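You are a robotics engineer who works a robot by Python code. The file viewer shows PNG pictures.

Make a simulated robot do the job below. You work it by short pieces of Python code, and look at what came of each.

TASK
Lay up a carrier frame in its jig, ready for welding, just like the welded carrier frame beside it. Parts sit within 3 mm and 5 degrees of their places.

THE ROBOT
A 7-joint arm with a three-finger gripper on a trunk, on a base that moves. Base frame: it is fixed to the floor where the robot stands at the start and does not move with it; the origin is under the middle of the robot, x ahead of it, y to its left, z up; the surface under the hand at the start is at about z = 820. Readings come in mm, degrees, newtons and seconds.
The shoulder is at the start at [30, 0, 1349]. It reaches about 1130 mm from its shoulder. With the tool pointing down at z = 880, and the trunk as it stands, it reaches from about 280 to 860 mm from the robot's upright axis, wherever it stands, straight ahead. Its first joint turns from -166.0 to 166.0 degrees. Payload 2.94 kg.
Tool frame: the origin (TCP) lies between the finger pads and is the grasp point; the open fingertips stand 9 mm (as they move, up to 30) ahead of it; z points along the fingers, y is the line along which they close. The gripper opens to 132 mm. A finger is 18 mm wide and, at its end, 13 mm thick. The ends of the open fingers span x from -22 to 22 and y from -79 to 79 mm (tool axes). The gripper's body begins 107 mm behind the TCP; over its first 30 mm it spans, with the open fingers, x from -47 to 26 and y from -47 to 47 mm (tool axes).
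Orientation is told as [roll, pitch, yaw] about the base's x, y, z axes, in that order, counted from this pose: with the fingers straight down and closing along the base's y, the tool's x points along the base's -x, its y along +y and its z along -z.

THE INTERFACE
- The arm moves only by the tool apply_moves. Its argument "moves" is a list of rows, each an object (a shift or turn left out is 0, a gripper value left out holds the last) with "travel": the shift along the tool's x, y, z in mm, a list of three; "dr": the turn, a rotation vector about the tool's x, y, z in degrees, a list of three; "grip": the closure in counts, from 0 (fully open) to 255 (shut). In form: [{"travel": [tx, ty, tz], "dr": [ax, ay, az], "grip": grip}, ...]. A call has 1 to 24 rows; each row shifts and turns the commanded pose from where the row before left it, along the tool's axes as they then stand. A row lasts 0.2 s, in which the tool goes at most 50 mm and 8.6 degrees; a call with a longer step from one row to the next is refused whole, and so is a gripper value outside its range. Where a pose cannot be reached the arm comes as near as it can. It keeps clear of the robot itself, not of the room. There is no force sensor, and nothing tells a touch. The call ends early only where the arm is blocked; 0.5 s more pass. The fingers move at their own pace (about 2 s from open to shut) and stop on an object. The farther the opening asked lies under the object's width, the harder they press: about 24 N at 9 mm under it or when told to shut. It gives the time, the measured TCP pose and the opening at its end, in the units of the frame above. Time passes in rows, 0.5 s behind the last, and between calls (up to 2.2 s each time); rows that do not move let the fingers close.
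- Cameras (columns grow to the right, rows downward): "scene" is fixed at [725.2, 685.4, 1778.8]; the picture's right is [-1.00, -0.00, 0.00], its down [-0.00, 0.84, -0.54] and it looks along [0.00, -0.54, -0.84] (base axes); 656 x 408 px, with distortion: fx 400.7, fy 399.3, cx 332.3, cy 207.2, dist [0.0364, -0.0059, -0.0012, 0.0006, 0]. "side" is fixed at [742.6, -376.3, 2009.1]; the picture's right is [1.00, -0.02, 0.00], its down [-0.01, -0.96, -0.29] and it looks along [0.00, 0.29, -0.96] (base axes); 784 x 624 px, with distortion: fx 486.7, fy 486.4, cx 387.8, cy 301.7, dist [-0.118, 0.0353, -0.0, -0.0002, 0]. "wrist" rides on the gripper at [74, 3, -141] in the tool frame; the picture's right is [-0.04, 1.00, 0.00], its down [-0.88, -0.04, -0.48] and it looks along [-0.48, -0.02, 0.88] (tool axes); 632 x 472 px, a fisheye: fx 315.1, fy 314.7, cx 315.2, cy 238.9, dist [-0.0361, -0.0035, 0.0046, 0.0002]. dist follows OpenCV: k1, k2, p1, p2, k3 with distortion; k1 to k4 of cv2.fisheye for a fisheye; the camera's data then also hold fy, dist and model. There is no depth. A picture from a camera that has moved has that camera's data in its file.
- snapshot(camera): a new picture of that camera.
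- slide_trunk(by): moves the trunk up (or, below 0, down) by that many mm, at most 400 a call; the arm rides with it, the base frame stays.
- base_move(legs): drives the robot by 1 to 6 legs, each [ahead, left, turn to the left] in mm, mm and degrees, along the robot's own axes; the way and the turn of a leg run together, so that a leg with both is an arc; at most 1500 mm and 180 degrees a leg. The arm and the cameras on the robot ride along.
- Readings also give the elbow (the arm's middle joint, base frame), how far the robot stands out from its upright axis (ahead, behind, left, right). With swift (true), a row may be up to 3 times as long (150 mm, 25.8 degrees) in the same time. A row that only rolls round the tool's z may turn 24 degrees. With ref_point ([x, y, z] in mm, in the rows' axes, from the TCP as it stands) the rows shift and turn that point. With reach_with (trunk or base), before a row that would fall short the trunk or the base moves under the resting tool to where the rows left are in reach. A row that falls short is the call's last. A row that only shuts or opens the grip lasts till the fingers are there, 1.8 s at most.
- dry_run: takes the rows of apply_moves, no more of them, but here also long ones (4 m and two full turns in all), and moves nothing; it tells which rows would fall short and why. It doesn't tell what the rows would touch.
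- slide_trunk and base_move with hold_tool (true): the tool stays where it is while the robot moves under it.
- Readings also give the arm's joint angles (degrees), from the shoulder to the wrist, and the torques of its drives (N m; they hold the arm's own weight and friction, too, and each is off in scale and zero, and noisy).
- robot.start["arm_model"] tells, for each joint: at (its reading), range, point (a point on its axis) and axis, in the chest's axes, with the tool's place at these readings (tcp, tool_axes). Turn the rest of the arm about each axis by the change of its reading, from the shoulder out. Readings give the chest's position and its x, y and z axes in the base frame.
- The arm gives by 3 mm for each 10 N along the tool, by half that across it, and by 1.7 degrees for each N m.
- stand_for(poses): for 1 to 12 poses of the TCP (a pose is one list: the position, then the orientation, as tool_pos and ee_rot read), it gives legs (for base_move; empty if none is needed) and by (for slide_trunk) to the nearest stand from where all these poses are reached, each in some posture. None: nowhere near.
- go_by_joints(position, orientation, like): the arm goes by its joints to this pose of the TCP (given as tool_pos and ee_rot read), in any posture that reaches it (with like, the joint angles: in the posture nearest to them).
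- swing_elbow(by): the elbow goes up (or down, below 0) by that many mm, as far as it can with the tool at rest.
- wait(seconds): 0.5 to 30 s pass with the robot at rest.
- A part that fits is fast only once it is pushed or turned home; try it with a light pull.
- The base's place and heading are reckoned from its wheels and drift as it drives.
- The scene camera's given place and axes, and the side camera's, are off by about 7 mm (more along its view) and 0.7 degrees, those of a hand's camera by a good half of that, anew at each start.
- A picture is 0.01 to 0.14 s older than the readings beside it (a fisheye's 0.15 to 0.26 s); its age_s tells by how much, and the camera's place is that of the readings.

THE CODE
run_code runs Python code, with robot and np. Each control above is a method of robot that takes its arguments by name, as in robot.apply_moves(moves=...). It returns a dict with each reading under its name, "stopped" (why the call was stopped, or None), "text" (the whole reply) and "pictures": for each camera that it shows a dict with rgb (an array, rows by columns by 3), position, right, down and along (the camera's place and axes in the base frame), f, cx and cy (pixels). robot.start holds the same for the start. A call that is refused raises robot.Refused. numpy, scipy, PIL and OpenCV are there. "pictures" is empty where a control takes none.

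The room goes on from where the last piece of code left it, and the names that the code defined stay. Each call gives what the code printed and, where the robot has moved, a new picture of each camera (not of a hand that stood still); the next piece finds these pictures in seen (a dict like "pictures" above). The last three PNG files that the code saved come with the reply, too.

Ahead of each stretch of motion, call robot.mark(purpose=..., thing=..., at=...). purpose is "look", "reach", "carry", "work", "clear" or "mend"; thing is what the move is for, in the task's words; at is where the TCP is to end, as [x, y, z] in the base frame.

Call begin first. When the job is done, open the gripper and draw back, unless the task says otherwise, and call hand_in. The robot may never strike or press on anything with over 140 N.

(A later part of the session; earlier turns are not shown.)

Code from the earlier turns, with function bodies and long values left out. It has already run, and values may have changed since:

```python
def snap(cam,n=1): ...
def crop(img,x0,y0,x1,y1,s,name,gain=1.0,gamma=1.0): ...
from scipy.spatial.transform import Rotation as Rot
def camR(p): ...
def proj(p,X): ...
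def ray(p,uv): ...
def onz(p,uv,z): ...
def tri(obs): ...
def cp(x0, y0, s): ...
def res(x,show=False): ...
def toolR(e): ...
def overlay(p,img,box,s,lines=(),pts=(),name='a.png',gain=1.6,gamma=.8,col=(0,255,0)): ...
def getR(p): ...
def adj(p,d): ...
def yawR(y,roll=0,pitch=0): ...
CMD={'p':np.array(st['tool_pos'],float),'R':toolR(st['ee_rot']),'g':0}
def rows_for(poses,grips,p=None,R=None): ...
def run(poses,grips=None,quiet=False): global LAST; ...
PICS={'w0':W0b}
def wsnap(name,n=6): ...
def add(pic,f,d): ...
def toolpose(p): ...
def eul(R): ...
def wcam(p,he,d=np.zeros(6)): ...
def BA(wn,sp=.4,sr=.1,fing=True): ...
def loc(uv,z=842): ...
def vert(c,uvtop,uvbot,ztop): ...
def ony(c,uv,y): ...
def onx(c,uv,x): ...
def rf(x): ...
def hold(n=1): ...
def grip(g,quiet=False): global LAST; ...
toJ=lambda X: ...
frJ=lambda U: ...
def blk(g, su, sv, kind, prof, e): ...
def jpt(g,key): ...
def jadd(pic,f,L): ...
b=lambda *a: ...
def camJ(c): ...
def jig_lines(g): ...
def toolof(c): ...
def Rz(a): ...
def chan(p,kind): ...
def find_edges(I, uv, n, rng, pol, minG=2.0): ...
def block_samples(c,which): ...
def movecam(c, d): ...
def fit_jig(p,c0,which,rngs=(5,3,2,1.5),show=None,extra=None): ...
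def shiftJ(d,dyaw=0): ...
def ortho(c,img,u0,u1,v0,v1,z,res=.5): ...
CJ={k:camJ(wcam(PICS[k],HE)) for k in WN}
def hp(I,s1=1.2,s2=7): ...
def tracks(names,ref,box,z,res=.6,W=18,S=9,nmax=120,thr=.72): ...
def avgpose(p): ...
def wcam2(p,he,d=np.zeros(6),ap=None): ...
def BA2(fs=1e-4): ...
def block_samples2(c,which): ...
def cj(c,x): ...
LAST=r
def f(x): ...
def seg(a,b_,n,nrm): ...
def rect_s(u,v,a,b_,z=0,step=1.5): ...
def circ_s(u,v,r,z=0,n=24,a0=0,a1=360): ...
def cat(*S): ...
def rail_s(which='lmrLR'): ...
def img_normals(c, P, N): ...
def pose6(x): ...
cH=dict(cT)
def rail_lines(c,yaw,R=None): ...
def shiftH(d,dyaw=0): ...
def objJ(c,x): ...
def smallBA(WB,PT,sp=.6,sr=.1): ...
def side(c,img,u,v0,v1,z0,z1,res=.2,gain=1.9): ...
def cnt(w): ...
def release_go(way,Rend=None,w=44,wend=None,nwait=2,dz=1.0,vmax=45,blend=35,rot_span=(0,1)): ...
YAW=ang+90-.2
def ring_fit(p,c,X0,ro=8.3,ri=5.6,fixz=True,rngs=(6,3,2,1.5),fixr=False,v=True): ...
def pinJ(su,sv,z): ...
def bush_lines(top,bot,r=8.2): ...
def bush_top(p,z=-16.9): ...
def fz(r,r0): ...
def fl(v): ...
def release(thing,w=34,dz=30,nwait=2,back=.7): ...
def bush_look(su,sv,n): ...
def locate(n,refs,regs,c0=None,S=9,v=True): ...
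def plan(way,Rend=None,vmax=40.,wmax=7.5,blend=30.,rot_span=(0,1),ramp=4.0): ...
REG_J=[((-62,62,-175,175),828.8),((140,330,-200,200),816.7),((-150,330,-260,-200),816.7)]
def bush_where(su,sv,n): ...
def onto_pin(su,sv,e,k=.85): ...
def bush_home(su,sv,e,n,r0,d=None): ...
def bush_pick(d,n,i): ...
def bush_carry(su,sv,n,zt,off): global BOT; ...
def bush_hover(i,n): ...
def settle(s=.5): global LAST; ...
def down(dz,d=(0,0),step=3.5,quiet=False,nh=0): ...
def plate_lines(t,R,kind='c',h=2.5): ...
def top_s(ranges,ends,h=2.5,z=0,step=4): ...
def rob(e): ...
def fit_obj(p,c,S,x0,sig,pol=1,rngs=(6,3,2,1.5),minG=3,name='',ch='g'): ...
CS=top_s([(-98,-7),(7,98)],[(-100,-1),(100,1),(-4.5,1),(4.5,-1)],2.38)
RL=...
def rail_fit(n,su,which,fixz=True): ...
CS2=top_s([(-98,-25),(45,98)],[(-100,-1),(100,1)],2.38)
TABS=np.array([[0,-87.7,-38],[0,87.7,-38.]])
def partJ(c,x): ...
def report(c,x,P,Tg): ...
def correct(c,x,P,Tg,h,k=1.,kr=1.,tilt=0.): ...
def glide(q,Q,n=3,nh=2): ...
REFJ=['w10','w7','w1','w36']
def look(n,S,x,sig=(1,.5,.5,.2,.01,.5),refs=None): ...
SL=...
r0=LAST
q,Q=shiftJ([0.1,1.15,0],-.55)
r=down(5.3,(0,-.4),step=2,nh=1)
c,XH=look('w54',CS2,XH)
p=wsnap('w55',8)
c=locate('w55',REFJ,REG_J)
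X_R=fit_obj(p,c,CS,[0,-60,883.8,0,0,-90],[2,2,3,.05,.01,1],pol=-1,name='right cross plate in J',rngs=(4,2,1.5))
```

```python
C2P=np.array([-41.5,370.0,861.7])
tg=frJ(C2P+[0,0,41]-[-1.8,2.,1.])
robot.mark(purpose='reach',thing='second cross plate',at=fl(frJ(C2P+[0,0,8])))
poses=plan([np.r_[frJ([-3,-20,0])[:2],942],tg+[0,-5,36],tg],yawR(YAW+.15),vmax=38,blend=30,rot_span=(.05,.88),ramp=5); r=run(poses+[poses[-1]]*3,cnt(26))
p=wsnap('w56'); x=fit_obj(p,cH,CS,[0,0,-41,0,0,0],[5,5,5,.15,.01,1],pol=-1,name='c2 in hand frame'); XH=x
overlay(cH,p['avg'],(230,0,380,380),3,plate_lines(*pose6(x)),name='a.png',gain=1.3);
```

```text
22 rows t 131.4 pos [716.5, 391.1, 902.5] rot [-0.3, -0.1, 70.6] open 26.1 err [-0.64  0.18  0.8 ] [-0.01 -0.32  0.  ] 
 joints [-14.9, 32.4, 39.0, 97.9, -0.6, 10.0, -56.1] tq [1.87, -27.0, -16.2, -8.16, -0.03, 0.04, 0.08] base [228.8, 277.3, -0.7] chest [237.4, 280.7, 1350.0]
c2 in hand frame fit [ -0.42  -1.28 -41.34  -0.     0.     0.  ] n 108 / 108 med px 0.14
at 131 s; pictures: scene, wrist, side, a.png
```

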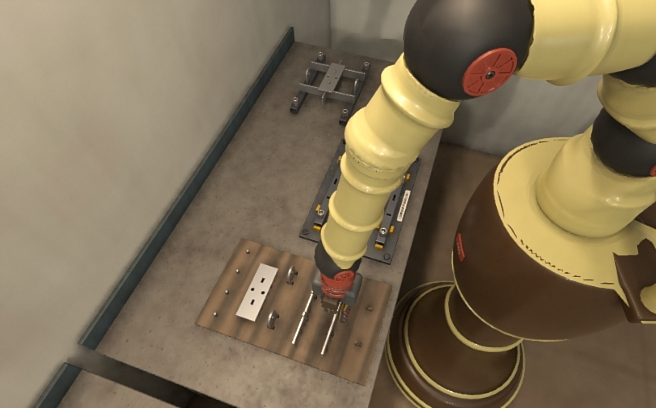

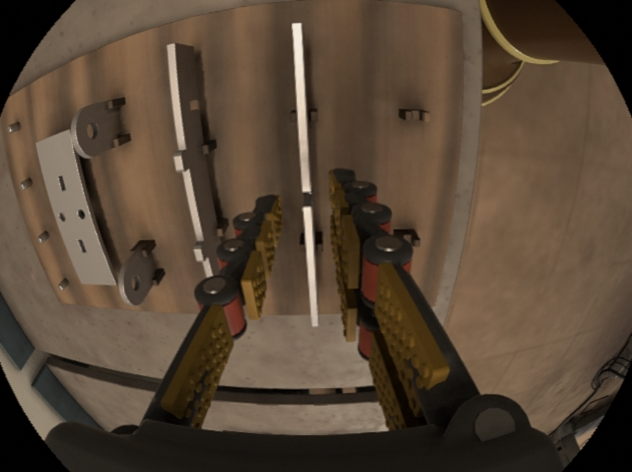

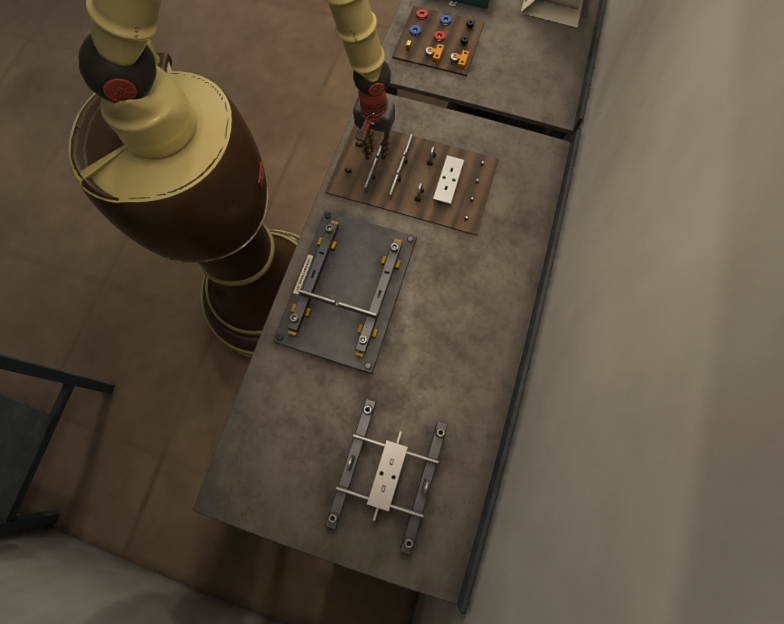

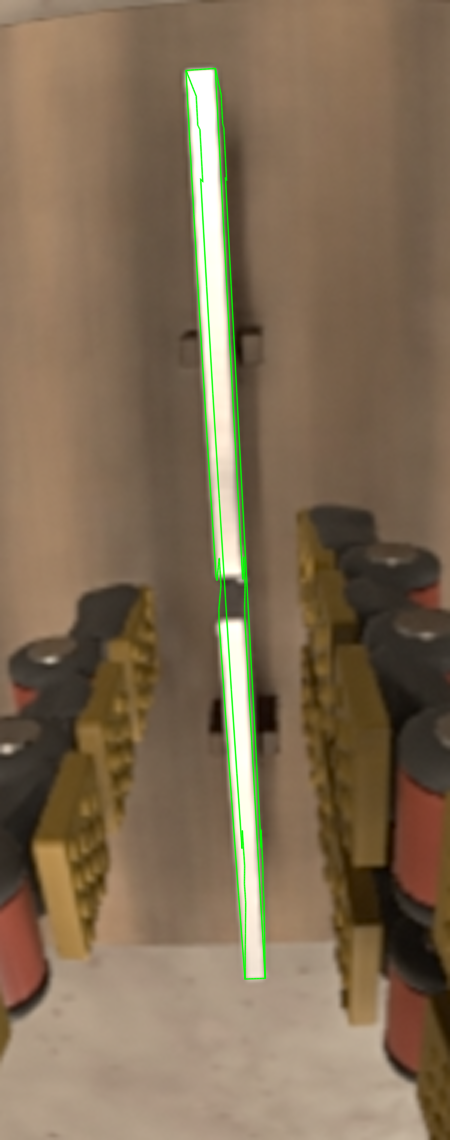

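```python
q,Q=shiftH([XH[0]-.3,XH[1]*.8,XH[2]+7.5],0); poses=plan([q],Q,vmax=11); r=run(poses+[poses[-1]]*2,cnt(20))
p=wsnap('w57'); x=fit_obj(p,cH,CS,[0,0,-8,0,0,0],[5,5,5,.15,.01,1],pol=-1,name='c2 in hand frame'); XH0=x
if abs(x[0])<1.2 and abs(x[1])<3 and abs(x[2]+8)<2.5:
    r=grip(255)
    tg=frJ(np.array([0,59.5,905.])-[.2,1.5,1.])
    robot.mark(purpose='carry',thing='second cross plate',at=fl(frJ([0,60,892])))
    if 2<r['opening']<7:
        poses=plan([np.r_[CMD['p'][:2],945],np.r_[tg[:2],945],tg],yawR(YAW+.2-90)@Rot.from_euler('y',0,degrees=True).as_matrix(),vmax=30,blend=30,rot_span=(.16,.88),ramp=5)
        r=run(poses+[poses[-1]]*3)
        c,XH=look('w58',CS2,XH0*[0,1,1,1,1,0],sig=(1,.5,.5,.2,.01,.5),refs=REFJ+['w49']); report(c,XH,TABS,SL[1])
        overlay(c,PICS['w58']['avg'],(0,0,632,472),2,RL+plate_lines(*pose6(X_R)),name='a.png');
        rail_fit('w58',-1,'m'); rail_fit('w58',1,'m')
```

```text
8 rows t 133.0 pos [716.5, 391.5, 869.6] rot [-0.1, -0.4, 70.6] open 20.1 err [0.39 1.3  1.74] [ 0.34 -0.23  0.  ] 
 joints [-14.5, 36.4, 40.2, 95.1, 2.3, 7.7, -59.2] tq [1.87, -27.73, -15.64, -7.77, 0.0, 0.08, 0.06] base [228.8, 277.3, -0.7] chest [237.5, 280.8, 1350.1]
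c2 in hand frame fit [ 0.36  1.92 -7.33 -0.14  0.    0.06] n 107 / 108 med px 0.16
grip 255 t 134.2 open 4.9 [716.6, 391.4, 869.6] [0.0, -0.3, 70.8] None
24 rows t 139.9 pos [651.8, 87.8, 903.5] rot [0.4, -0.2, -19.4] open 4.9 err [ 0.12  2.45 -0.5 ] [ 0.31 -0.32 -0.05] 
 joints [25.5, 30.1, 40.9, 102.0, 3.1, 6.7, -10.0] tq [2.18, -26.54, -15.96, -7.8, 0.12, 0.17, -0.01] base [228.8, 277.3, -0.7] chest [236.8, 276.2, 1350.3]
w58 locate n 231 med 0.10 d [-0.09 -0.03  0.53 -0.13  0.08  0.03] sd [0.04 0.04 0.06] tool [ -1.39  60.69 903.84] [ 0.21 -0.11 -0.04]
part in hand fit [-0.11  2.   -7.36 -0.    0.   -0.1 ] n 72 / 72 med px 0.20
points minus targets [[0.7, 1.33, 4.53], [0.6, 0.76, 4.85]] lean [-0.11 -0.21]
w58 rail -1 m fit [-87.6    0.29 853.81  -0.     0.     0.  ] n 28 / 28 med px 0.21
w58 rail +1 m fit [ 87.34   0.36 853.8   -0.     0.     0.01] n 6 / 28 med px 0.01
at 140 s; pictures: scene, wrist, side, a.png
```

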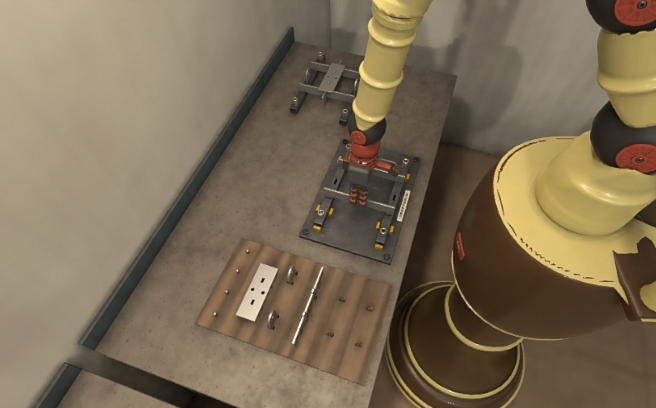

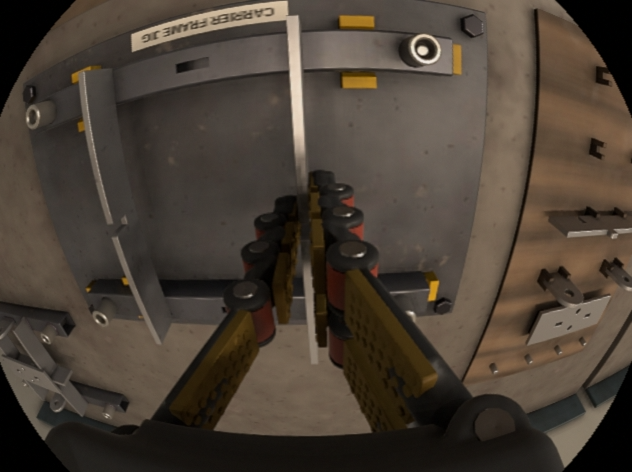

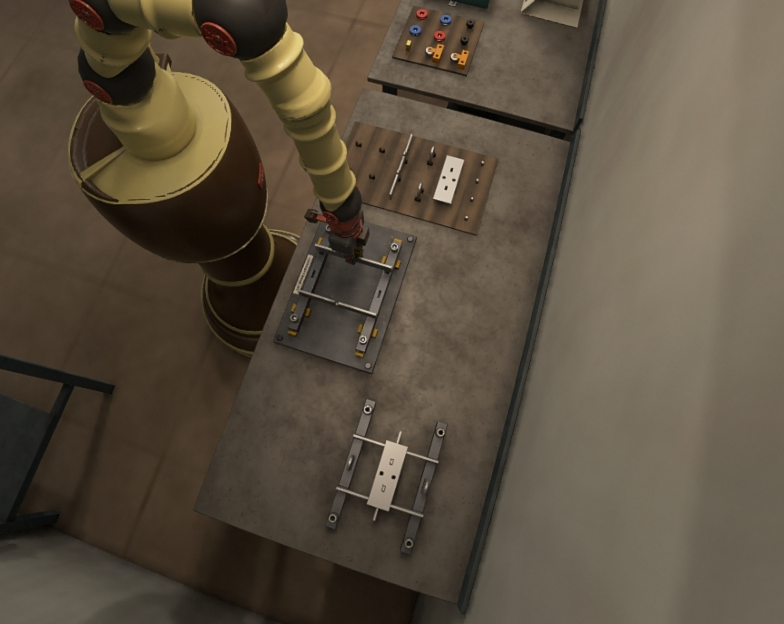

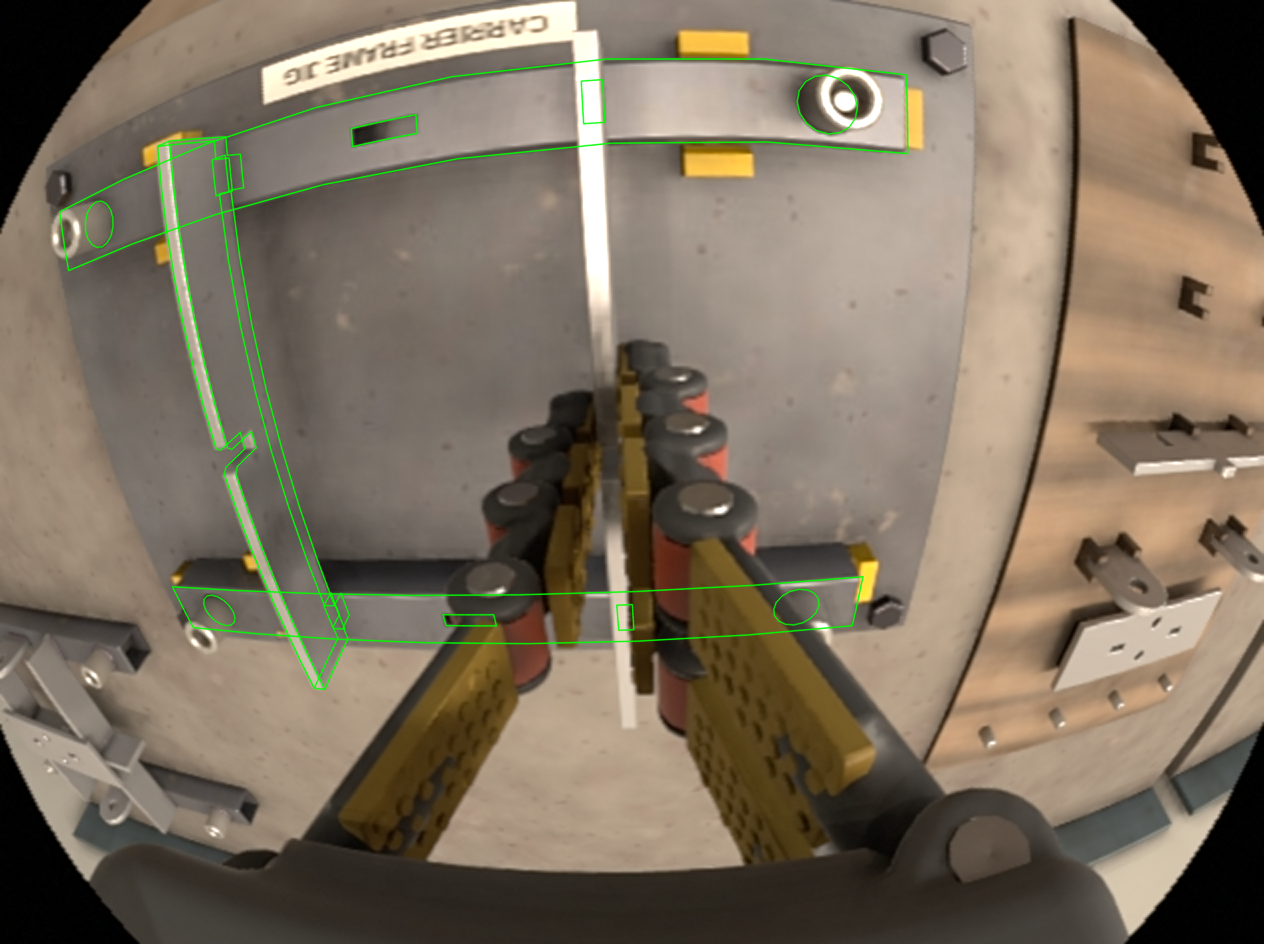

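```python
a=rail_fit('w55',-1,'lm'); b_=rail_fit('w55',1,'l')
SL[1]=(np.array([-87.65,60.+(a[1]+.29)/2,853.8]),np.array([87.8,60.+b_[1],853.8]))
q,Q=correct(c,XH,TABS,SL[1],0.3,k=1.,kr=0); r=glide(q,Q,n=2,nh=2)
c,XH=look('w59',CS2,XH*[1,1,1,0,1,1],refs=REFJ+['w49']); report(c,XH,TABS,SL[1]);
overlay(c,PICS['w59']['avg'],(265,0,335,100),10,RL[1:4],name='a.png',gain=1.5);
```

```text
w55 rail -1 lm fit [-87.55   0.26 853.8   -0.     0.    -0.08] n 46 / 46 med px 0.15
w55 rail +1 l fit [ 87.63  -0.05 853.8   -0.     0.    -0.01] n 18 / 18 med px 0.17
move [-0.62 -0.86 -4.39] yaw 0.00 tilt [-0.  0.  0.]
4 rows t 140.8 pos [650.9, 85.5, 901.5] rot [0.4, -0.1, -19.4] open 4.9 err [0.09 0.76 1.89] [ 0.34 -0.23 -0.05] 
 joints [25.7, 30.5, 41.0, 101.6, 3.3, 6.5, -10.3] tq [2.63, -26.93, -15.81, -7.22, 0.12, 0.04, -0.01] base [228.8, 277.3, -0.7] chest [237.0, 276.0, 1350.3]
w59 locate n 223 med 0.09 d [ 0.41  1.96  0.37 -0.1  -0.04  0.01] sd [0.03 0.04 0.06] tool [ -1.42  59.83 900.01] [ 0.22 -0.08 -0.05]
part in hand fit [-0.11  1.94 -7.46  0.1   0.   -0.09] n 72 / 72 med px 0.20
points minus targets [[0.61, 0.05, 0.48], [0.55, -0.05, 1.03]] lean [-0.18 -0.22]
at 141 s; pictures: scene, wrist, side, a.png
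```

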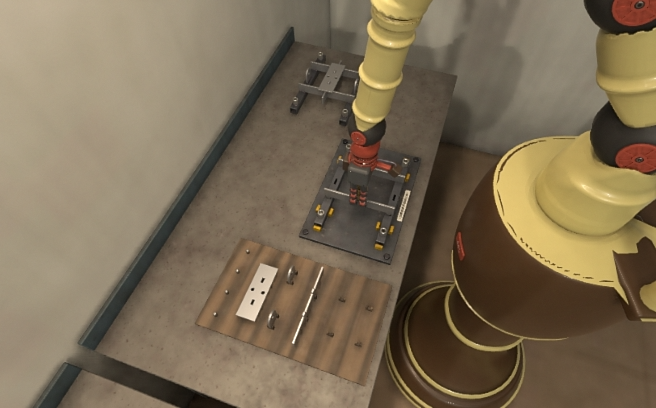

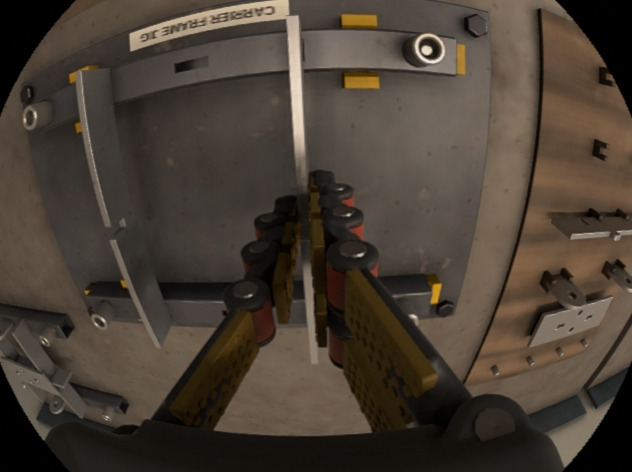

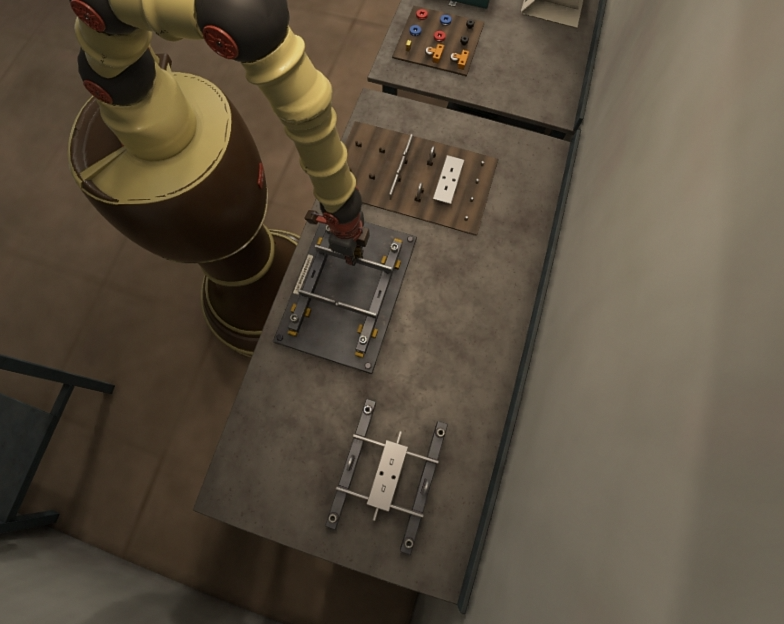

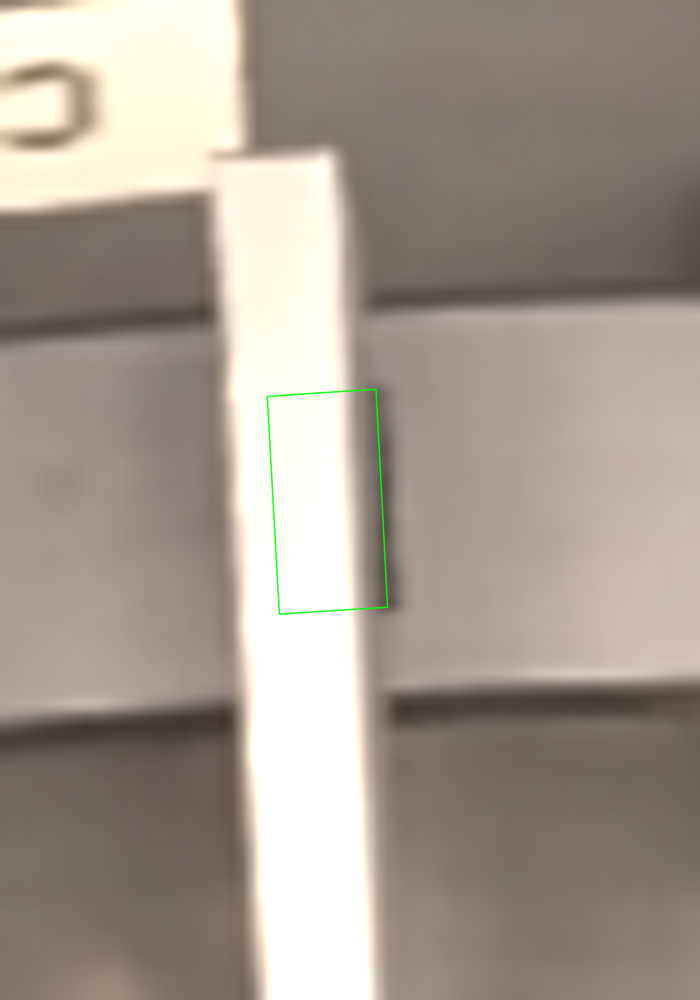

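```python
r0=LAST; r=down(4.6,(-.5,.1),step=1.6,nh=1); f=fz(r,r0); print('fz',f)
c,XH=look('w60',CS2,XH*[1,1,1,0,1,1],refs=REFJ+['w49']); W,_=report(c,XH,TABS,SL[1])
if f<3.5 and (W[:,2]-853.8).max()<-2.6:
    r=down(W[:,2].mean()-845.8+.9,step=2,nh=1); print('fz',fz(r,r0))
    c,XH=look('w61',CS2,XH*[1,1,1,0,1,1],refs=REFJ+['w49']); W,_=report(c,XH,TABS,SL[1])
```

```text
4 rows t 141.7 pos [651.4, 86.8, 898.0] rot [0.4, -0.1, -19.4] open 4.9 err [1.02 1.8  2.99] [ 0.34 -0.23 -0.05] 
 joints [25.7, 30.9, 41.2, 101.4, 3.4, 6.2, -10.4] tq [1.67, -26.21, -16.2, -7.69, 0.02, 0.18, 0.01] base [228.8, 277.3, -0.7] chest [236.8, 275.9, 1350.3]
fz 1.6717420400057024
w60 locate n 222 med 0.09 d [-0.88  0.4   0.65 -0.11 -0.07  0.05] sd [0.03 0.04 0.06] tool [ -2.72  59.76 897.15] [ 0.23 -0.17 -0.01]
part in hand fit [-0.12  1.94 -7.46  0.11  0.   -0.1 ] n 72 / 72 med px 0.20
points minus targets [[-0.63, -0.05, -2.52], [-0.68, -0.05, -1.68]] lean [-0.27 -0.23]
at 142 s; pictures: scene, wrist, side
```

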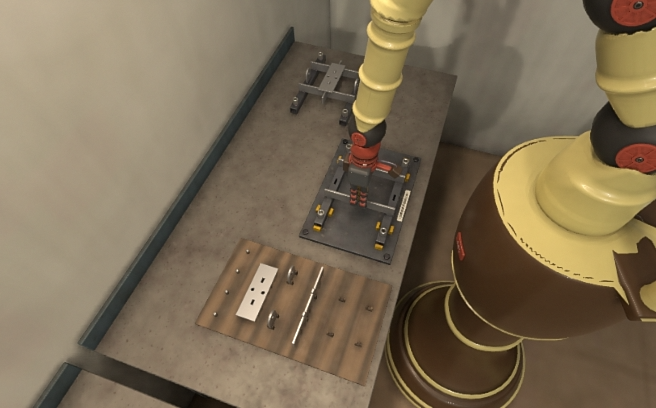

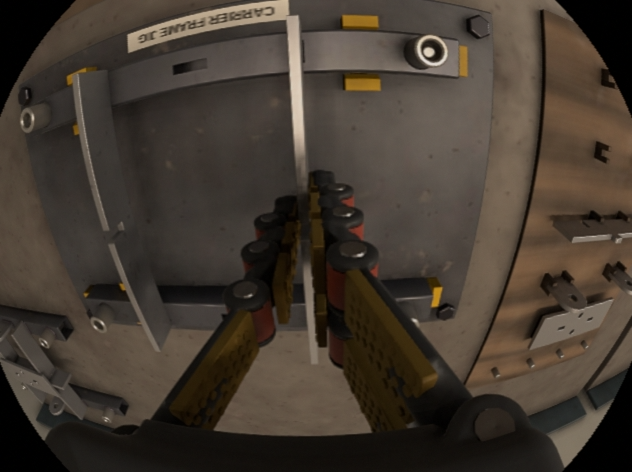

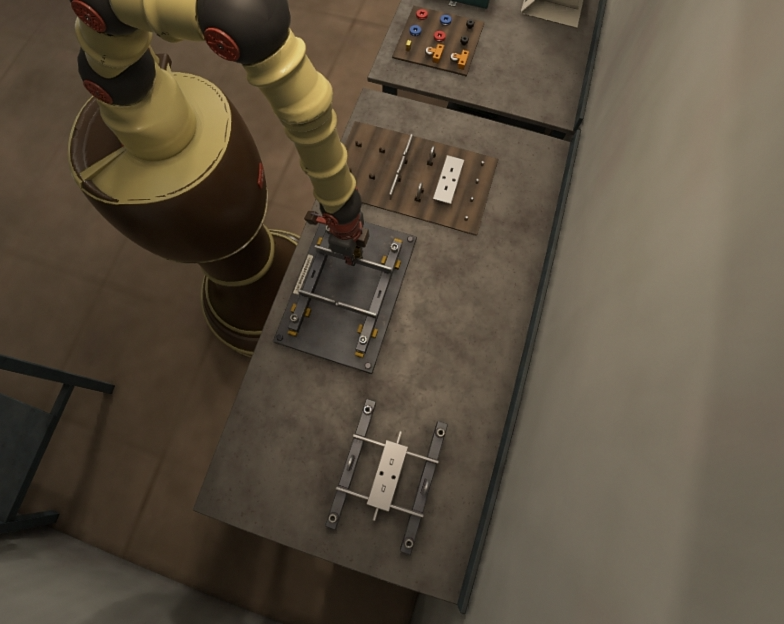

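```python
r=down(3,(.5,0),step=1.5,nh=1); f=fz(r,r0); print('fz',f)
c,XH=look('w61',CS2,XH*[1,1,1,0,1,1],refs=REFJ+['w49']); W,_=report(c,XH,TABS,SL[1])
if f<3.5 and (W[:,2]-853.8).max()<-3.2:
    r=down(W[:,2].mean()-845.8+.6,step=2,nh=1); print('fz',fz(r,r0))
    c,XH=look('w62',CS2,XH*[1,1,1,0,1,1],refs=REFJ+['w49']); W,_=report(c,XH,TABS,SL[1])
```

```text
3 rows t 142.5 pos [651.5, 85.8, 892.6] rot [0.4, -0.1, -19.4] open 4.9 err [0.65 0.96 0.59] [ 0.34 -0.23 -0.05] 
 joints [25.6, 31.4, 41.4, 101.0, 3.6, 5.9, -10.6] tq [1.87, -26.9, -15.87, -7.56, 0.14, -0.02, -0.02] base [228.8, 277.3, -0.7] chest [237.0, 275.9, 1350.3]
fz 0.06960339753257727
w61 locate n 223 med 0.11 d [-0.15  1.53  1.32 -0.14 -0.01  0.02] sd [0.04 0.04 0.06] tool [ -1.79  60.2  893.41] [ 0.23 -0.1  -0.03]
part in hand fit [-0.12  1.92 -7.46  0.12  0.   -0.1 ] n 72 / 72 med px 0.21
points minus targets [[0.24, 0.43, -6.17], [0.19, 0.35, -5.52]] lean [-0.21 -0.23]
3 rows t 143.2 pos [651.6, 86.6, 890.4] rot [0.4, -0.2, -19.4] open 4.9 err [0.75 1.76 1.14] [ 0.31 -0.32 -0.05] 
 joints [25.6, 31.6, 41.5, 100.8, 3.7, 5.7, -10.7] tq [2.04, -26.04, -15.68, -7.35, 0.16, 0.1, -0.07] base [228.8, 277.3, -0.7] chest [236.8, 276.0, 1350.4]
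fz 2.064989363281044
w62 locate n 219 med 0.10 d [-0.01  0.71  0.78 -0.08  0.    0.07] sd [0.03 0.04 0.06] tool [ -1.71  60.45 890.56] [ 0.22 -0.16 -0.02]
part in hand fit [-0.16  1.94 -7.35  0.12  0.   -0.12] n 71 / 72 med px 0.19
points minus targets [[0.39, 0.73, -9.01], [0.34, 0.62, -8.15]] lean [-0.28 -0.22]
at 143 s; pictures: scene, wrist, side
```

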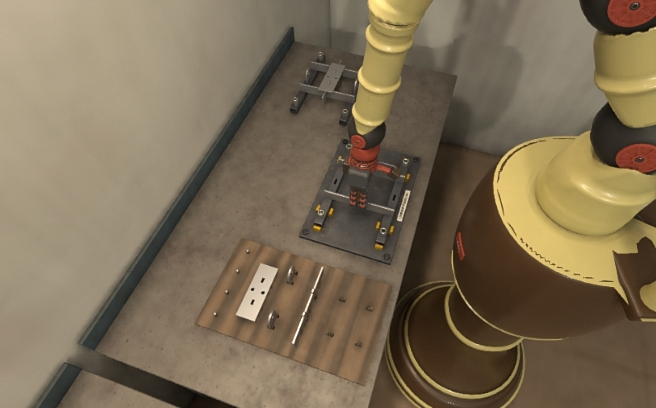

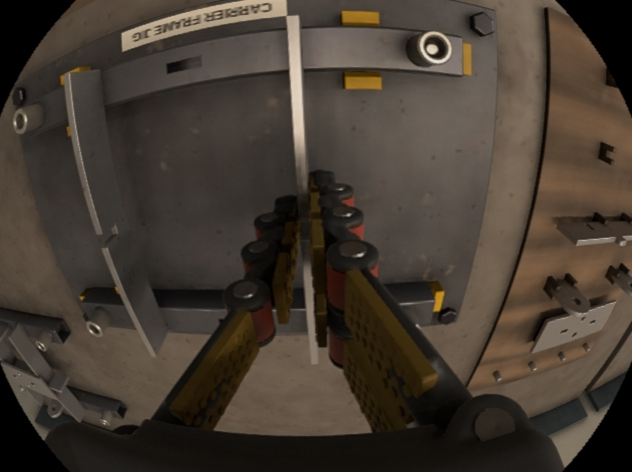

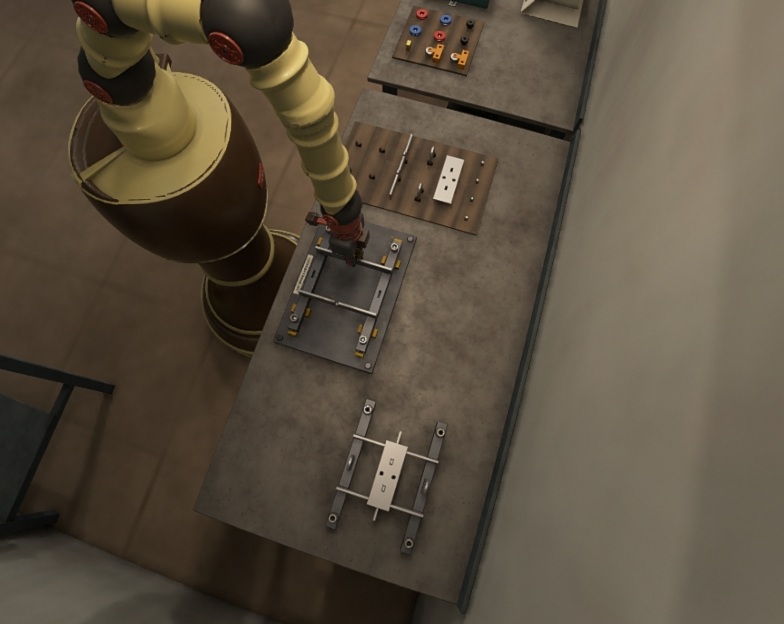

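```python
release('second cross plate',w=24,dz=40,back=0,nwait=2)
p=wsnap('w63',8); c=locate('w63',REFJ+['w49'],REG_J)
X_L=fit_obj(p,c,CS,[0,60,883.5,0,0,-90],[2,2,3,.05,.01,1],pol=-1,name='left cross plate in J',rngs=(4,2,1.5))
overlay(c,p['avg'],(40,0,400,380),3,plate_lines(*pose6(X_R))+plate_lines(*pose6(X_L))+RL[1:4],name='a.png',gain=1.5);
SPP=np.array([28.4,369.9,861.6])
if abs(X_L[2]-883.5)<1.2:
    tg=frJ(SPP+[0,0,50]-[-1.8,2.,1.])
    robot.mark(purpose='reach',thing='spine plate',at=fl(frJ(SPP+[0,0,8])))
    poses=plan([np.r_[frJ([3,100,0])[:2],944],tg+[0,-5,30],tg],yawR(YAW+.15),vmax=38,blend=30,rot_span=(.03,.9),ramp=5); r=run(poses+[poses[-1]]*3,cnt(26))
    SS=cat(top_s([(-98,-40),(-18,18),(42,98)],[(-100,-1),(100,1)],2.38))
    p=wsnap('w64'); x=fit_obj(p,cH,SS,[0,0,-50,0,0,0],[5,5,5,.15,.01,1],pol=-1,name='spine in hand frame'); XH=x
    overlay(cH,p['avg'],(180,0,400,380),3,plate_lines(*pose6(x),'s'),name='b.png',gain=1.3);
```

```text
5 rows t 145.3 pos [651.4, 87.0, 929.4] rot [0.4, -0.2, -19.4] open 24.0 err [0.55 2.16 0.14] [ 0.31 -0.32 -0.05] 
 joints [25.6, 26.8, 39.9, 104.2, 2.3, 8.7, -9.3] tq [1.84, -24.67, -15.89, -8.16, 0.04, 0.17, 0.04] base [228.8, 277.3, -0.7] chest [236.6, 276.1, 1350.3]
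w63 locate n 266 med 0.09 d [-0.51  0.46  0.81 -0.16 -0.03  0.07] sd [0.04 0.05 0.06] tool [ -1.74  60.34 930.43] [ 0.2  -0.19 -0.04]
left cross plate in J fit [  0.27  60.81 883.45   0.01  -0.   -90.13] n 103 / 108 med px 0.17
21 rows t 150.4 pos [783.8, 369.2, 912.9] rot [-0.1, -0.2, 70.2] open 25.9 err [0.75 1.53 2.3 ] [ 0.15 -0.16 -0.4 ] 
 joints [-10.6, 35.9, 35.7, 90.3, 0.6, 17.5, -61.1] tq [2.16, -29.65, -17.93, -9.65, 0.06, 0.2, -0.03] base [228.8, 277.3, -0.7] chest [238.4, 279.5, 1351.2]
spine in hand frame fit [ -0.9   -1.14 -49.57   0.06   0.     0.38] n 84 / 84 med px 0.15
at 150 s; pictures: scene, wrist, side, a.png, b.png
```

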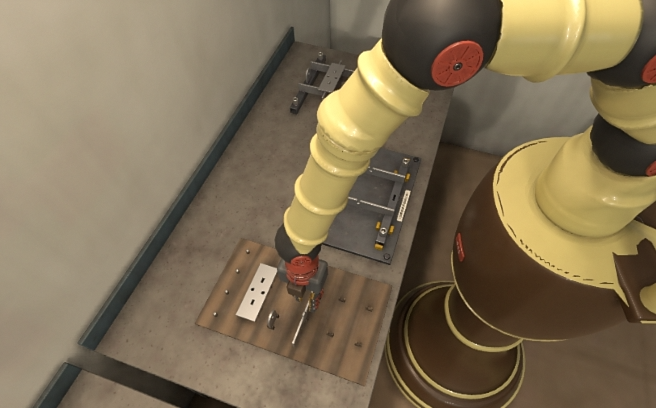

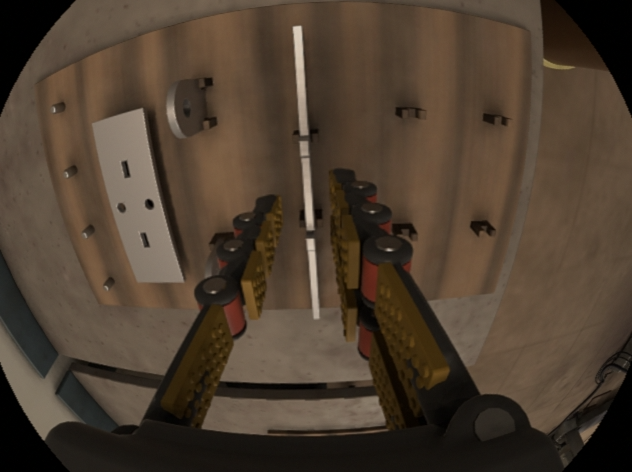

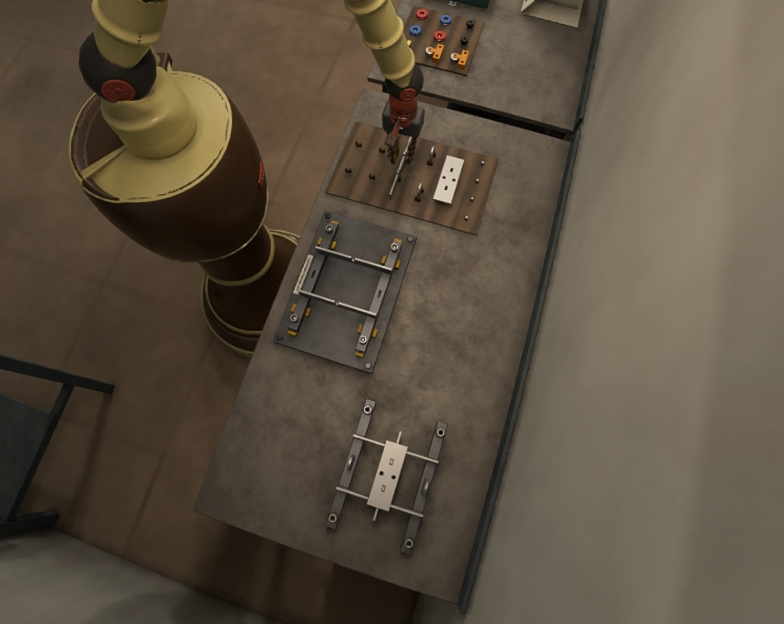

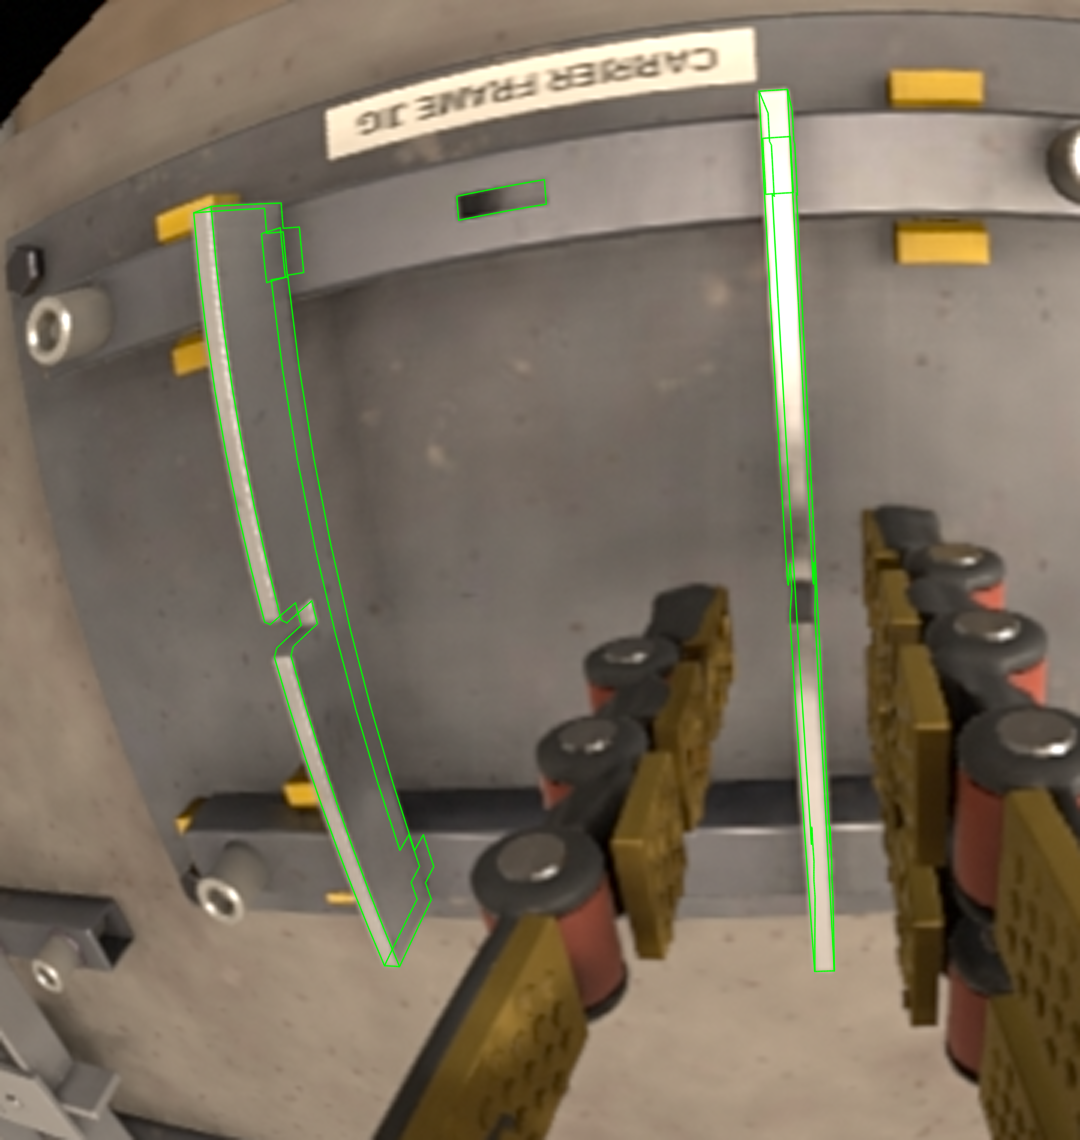

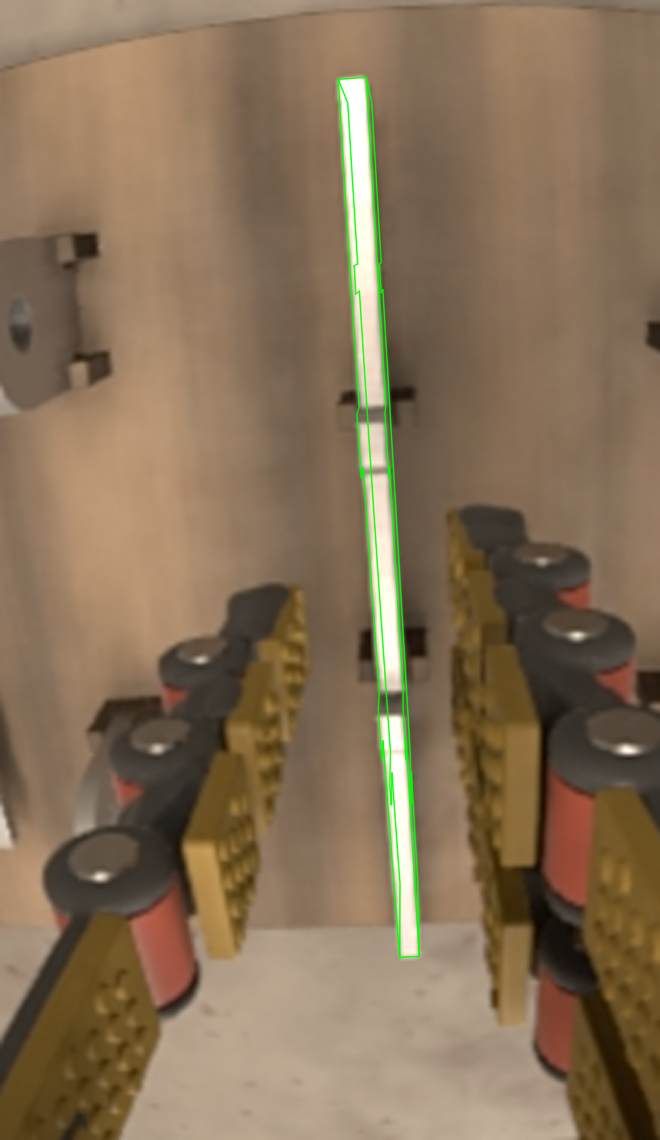

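```python
q,Q=shiftH([XH[0]*.9-.2,XH[1]*.5,XH[2]+7.8],XH[5]*.6); poses=plan([q],Q,vmax=12); r=run(poses+[poses[-1]]*2,cnt(20))
p=wsnap('w65'); x=fit_obj(p,cH,SS,[0,0,-8,0,0,0],[5,5,5,.15,.01,1],pol=-1,name='spine in hand frame'); XH0=x
NOT=np.array([[0,-60.1,-30],[0,60.1,-30.]]); NT=(np.array([-.22,-59.72,883.45]),np.array([.27,60.81,883.45]))
SS2=top_s([(-98,-42),(45,98)],[(-100,-1),(100,1)],2.38)
if abs(x[0])<1.2 and abs(x[1])<2.5 and abs(x[2]+8)<2.5:
    r=grip(255)
    tg=frJ(np.array([0,.55-x[1],883.5+30-x[2]+6])-[.3,1.7,0.])
    robot.mark(purpose='carry',thing='spine plate',at=fl(frJ([0,.5,892])))
    if 2<r['opening']<7:
        poses=plan([np.r_[CMD['p'][:2],955],np.r_[tg[:2],955],tg],yawR(YAW+.05),vmax=32,blend=30,ramp=5)
        r=run(poses+[poses[-1]]*3)
        c,XH=look('w66',SS2,XH0*[0,1,1,1,1,0],refs=REFJ+['w49']); report(c,XH,NOT,NT)
        overlay(c,PICS['w66']['avg'],(0,0,632,472),2,RL+plate_lines(*pose6(X_R))+plate_lines(*pose6(X_L)),name='a.png');
```

```text
9 rows t 152.2 pos [782.5, 369.9, 870.3] rot [-0.5, -0.2, 70.7] open 19.7 err [0.59 2.44 1.47] [ 0.02 -0.54 -0.13] 
 joints [-10.7, 40.5, 37.0, 87.3, 0.1, 14.4, -61.0] tq [1.91, -30.57, -17.14, -8.92, 0.01, 0.02, 0.03] base [228.8, 277.3, -0.7] chest [238.5, 279.6, 1351.3]
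spine in hand frame fit [ 0.09 -0.19 -7.8   0.16  0.   -0.12] n 84 / 84 med px 0.16
grip 255 t 153.2 open 4.8 [782.4, 369.8, 870.6] [-0.4, -0.2, 70.7] None
22 rows t 158.5 pos [630.7, 32.9, 926.4] rot [-0.3, -0.3, 70.5] open 4.8 err [-1.35  3.15 -0.9 ] [ 0.18 -0.38  0.  ] 
 joints [33.0, 27.3, 42.3, 100.5, 2.3, 9.5, -106.7] tq [1.85, -26.12, -16.7, -8.45, -0.02, -0.03, 0.04] base [228.8, 277.3, -0.7] chest [237.3, 275.5, 1358.5]
w66 locate n 399 med 0.07 d [ 0.46 -0.56  0.67 -0.1   0.11  0.05] sd [0.05 0.05 0.1 ] tool [ -1.94   1.61 927.24] [-0.17 -0.18 89.89]
part in hand fit [-0.04 -0.15 -8.23  0.36  0.   -0.06] n 64 / 64 med px 0.21
points minus targets [[-1.82, 1.39, 5.0], [-1.97, 1.06, 6.12]] lean [-0.17 -0.53]
at 158 s; pictures: scene, wrist, side, a.png
```

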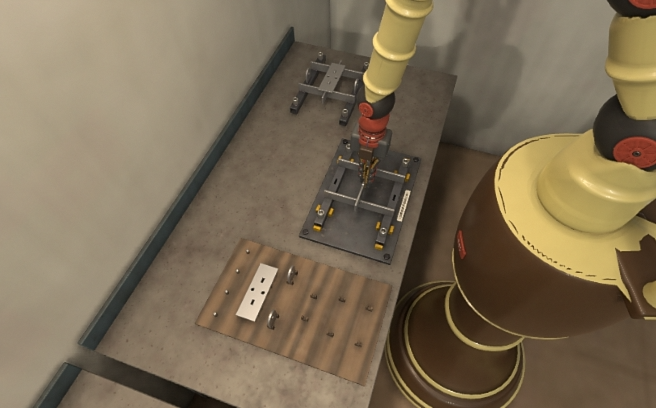

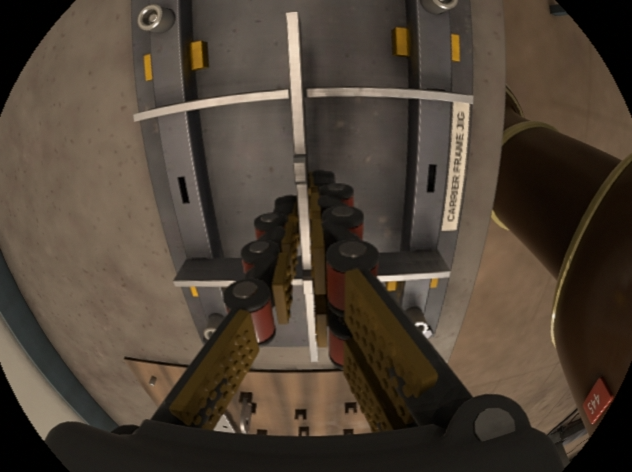

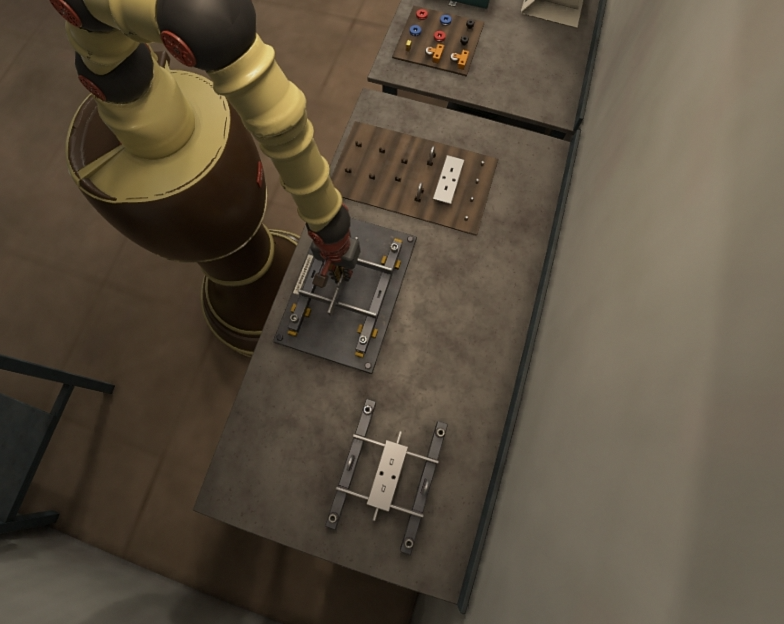

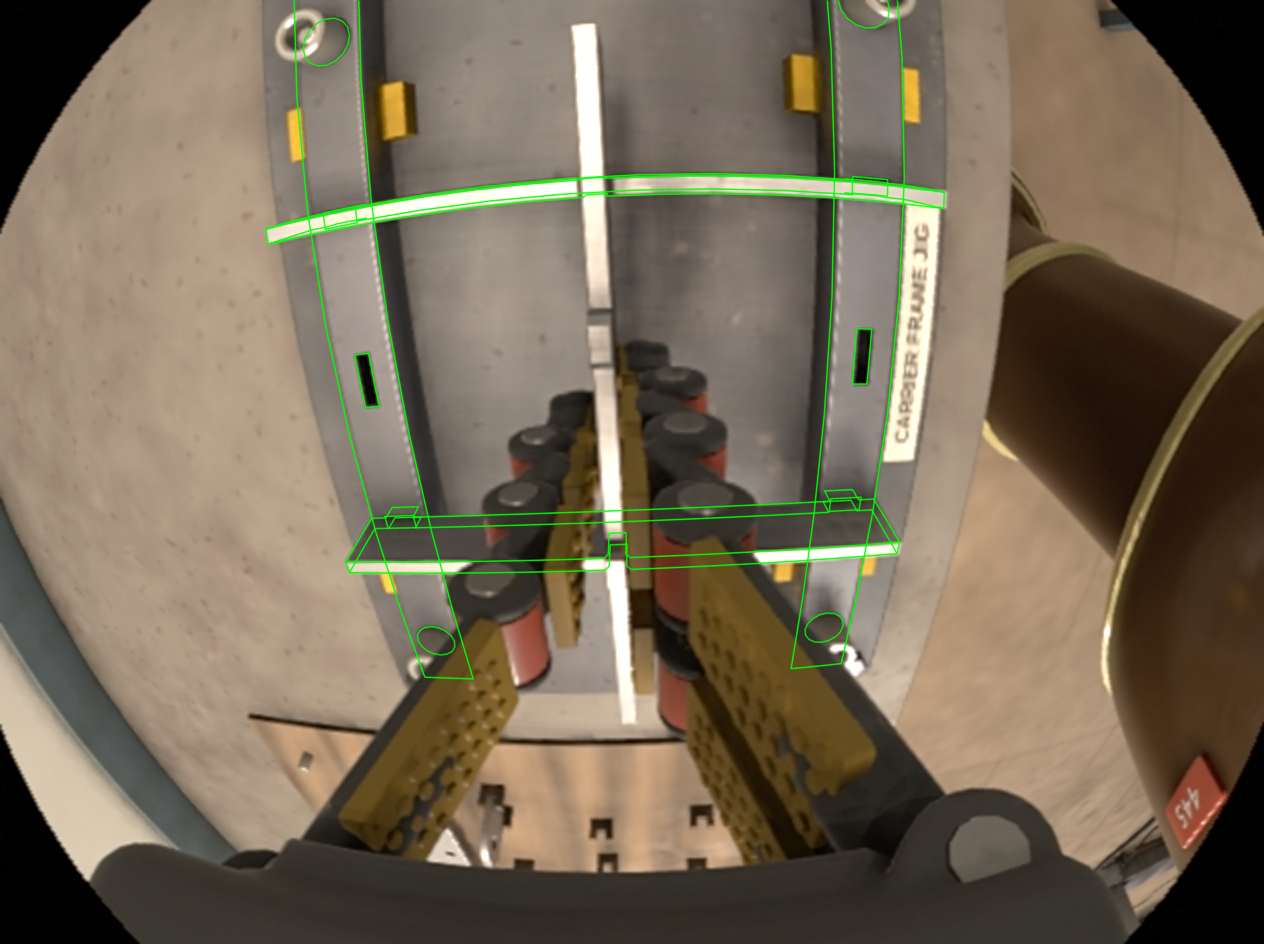

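```python
def cross_here(n):
    a=fit_obj(PICS[n],CJ[n],top_s([(-98,-9),(9,98)],[(-100,-1),(100,1)],2.38),X_R,[1,1,.1,.02,.01,.3],pol=-1,name='R',rngs=(2,1.5))
    b_=fit_obj(PICS[n],CJ[n],top_s([(-98,-58),(62,98)],[(-100,-1),(100,1)],2.38),X_L,[1,1,.1,.02,.01,.3],pol=-1,name='L',rngs=(2,1.5))
    return a[:3],b_[:3]
NT=cross_here('w66'); report(c,XH,NOT,NT)
q,Q=correct(c,XH,NOT,NT,0.5,k=.85,kr=0); r=glide(q,Q,n=2,nh=2)
c,XH=look('w67',SS2,XH*[1,1,1,.5,1,1],refs=REFJ+['w49']); NT=cross_here('w67'); report(c,XH,NOT,NT)
overlay(c,PICS['w67']['avg'],(265,60,335,130),12,[],name='a.png',gain=1.3);
```

```text
R fit [ -0.85 -59.89 883.57   0.06  -0.   -90.36] n 95 / 98 med px 0.12
L fit [ -0.14  60.88 883.56   0.01   0.   -90.27] n 48 / 48 med px 0.18
points minus targets [[-1.19, 1.56, 4.88], [-1.55, 0.99, 6.01]] lean [-0.17 -0.53]
move [ 1.17 -1.08 -4.94] yaw -0.00 tilt [-0.  0.  0.]
4 rows t 159.3 pos [633.9, 30.4, 921.7] rot [-0.3, -0.3, 70.5] open 4.8 err [ 1.1   2.06 -0.66] [ 0.18 -0.38  0.  ] 
 joints [33.1, 28.0, 42.3, 99.9, 2.4, 9.5, -106.8] tq [2.05, -27.08, -16.47, -8.04, 0.05, 0.01, 0.02] base [228.8, 277.3, -0.7] chest [237.4, 275.4, 1358.5]
w67 locate n 393 med 0.07 d [ 0.46  0.32  0.84 -0.12  0.1   0.03] sd [0.04 0.05 0.09] tool [  0.71   1.08 922.51] [-0.13 -0.2  89.9 ]
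part in hand fit [-0.04 -0.2  -8.36  0.42  0.   -0.05] n 64 / 64 med px 0.22
R fit [ -0.9  -59.87 883.65   0.06  -0.   -90.38] n 95 / 98 med px 0.13
L fit [ -0.23  60.98 883.56   0.01   0.   -90.27] n 47 / 48 med px 0.16
points minus targets [[1.51, 1.01, -0.15], [1.14, 0.35, 1.25]] lean [-0.13 -0.62]
at 159 s; pictures: scene, wrist, side, a.png
```

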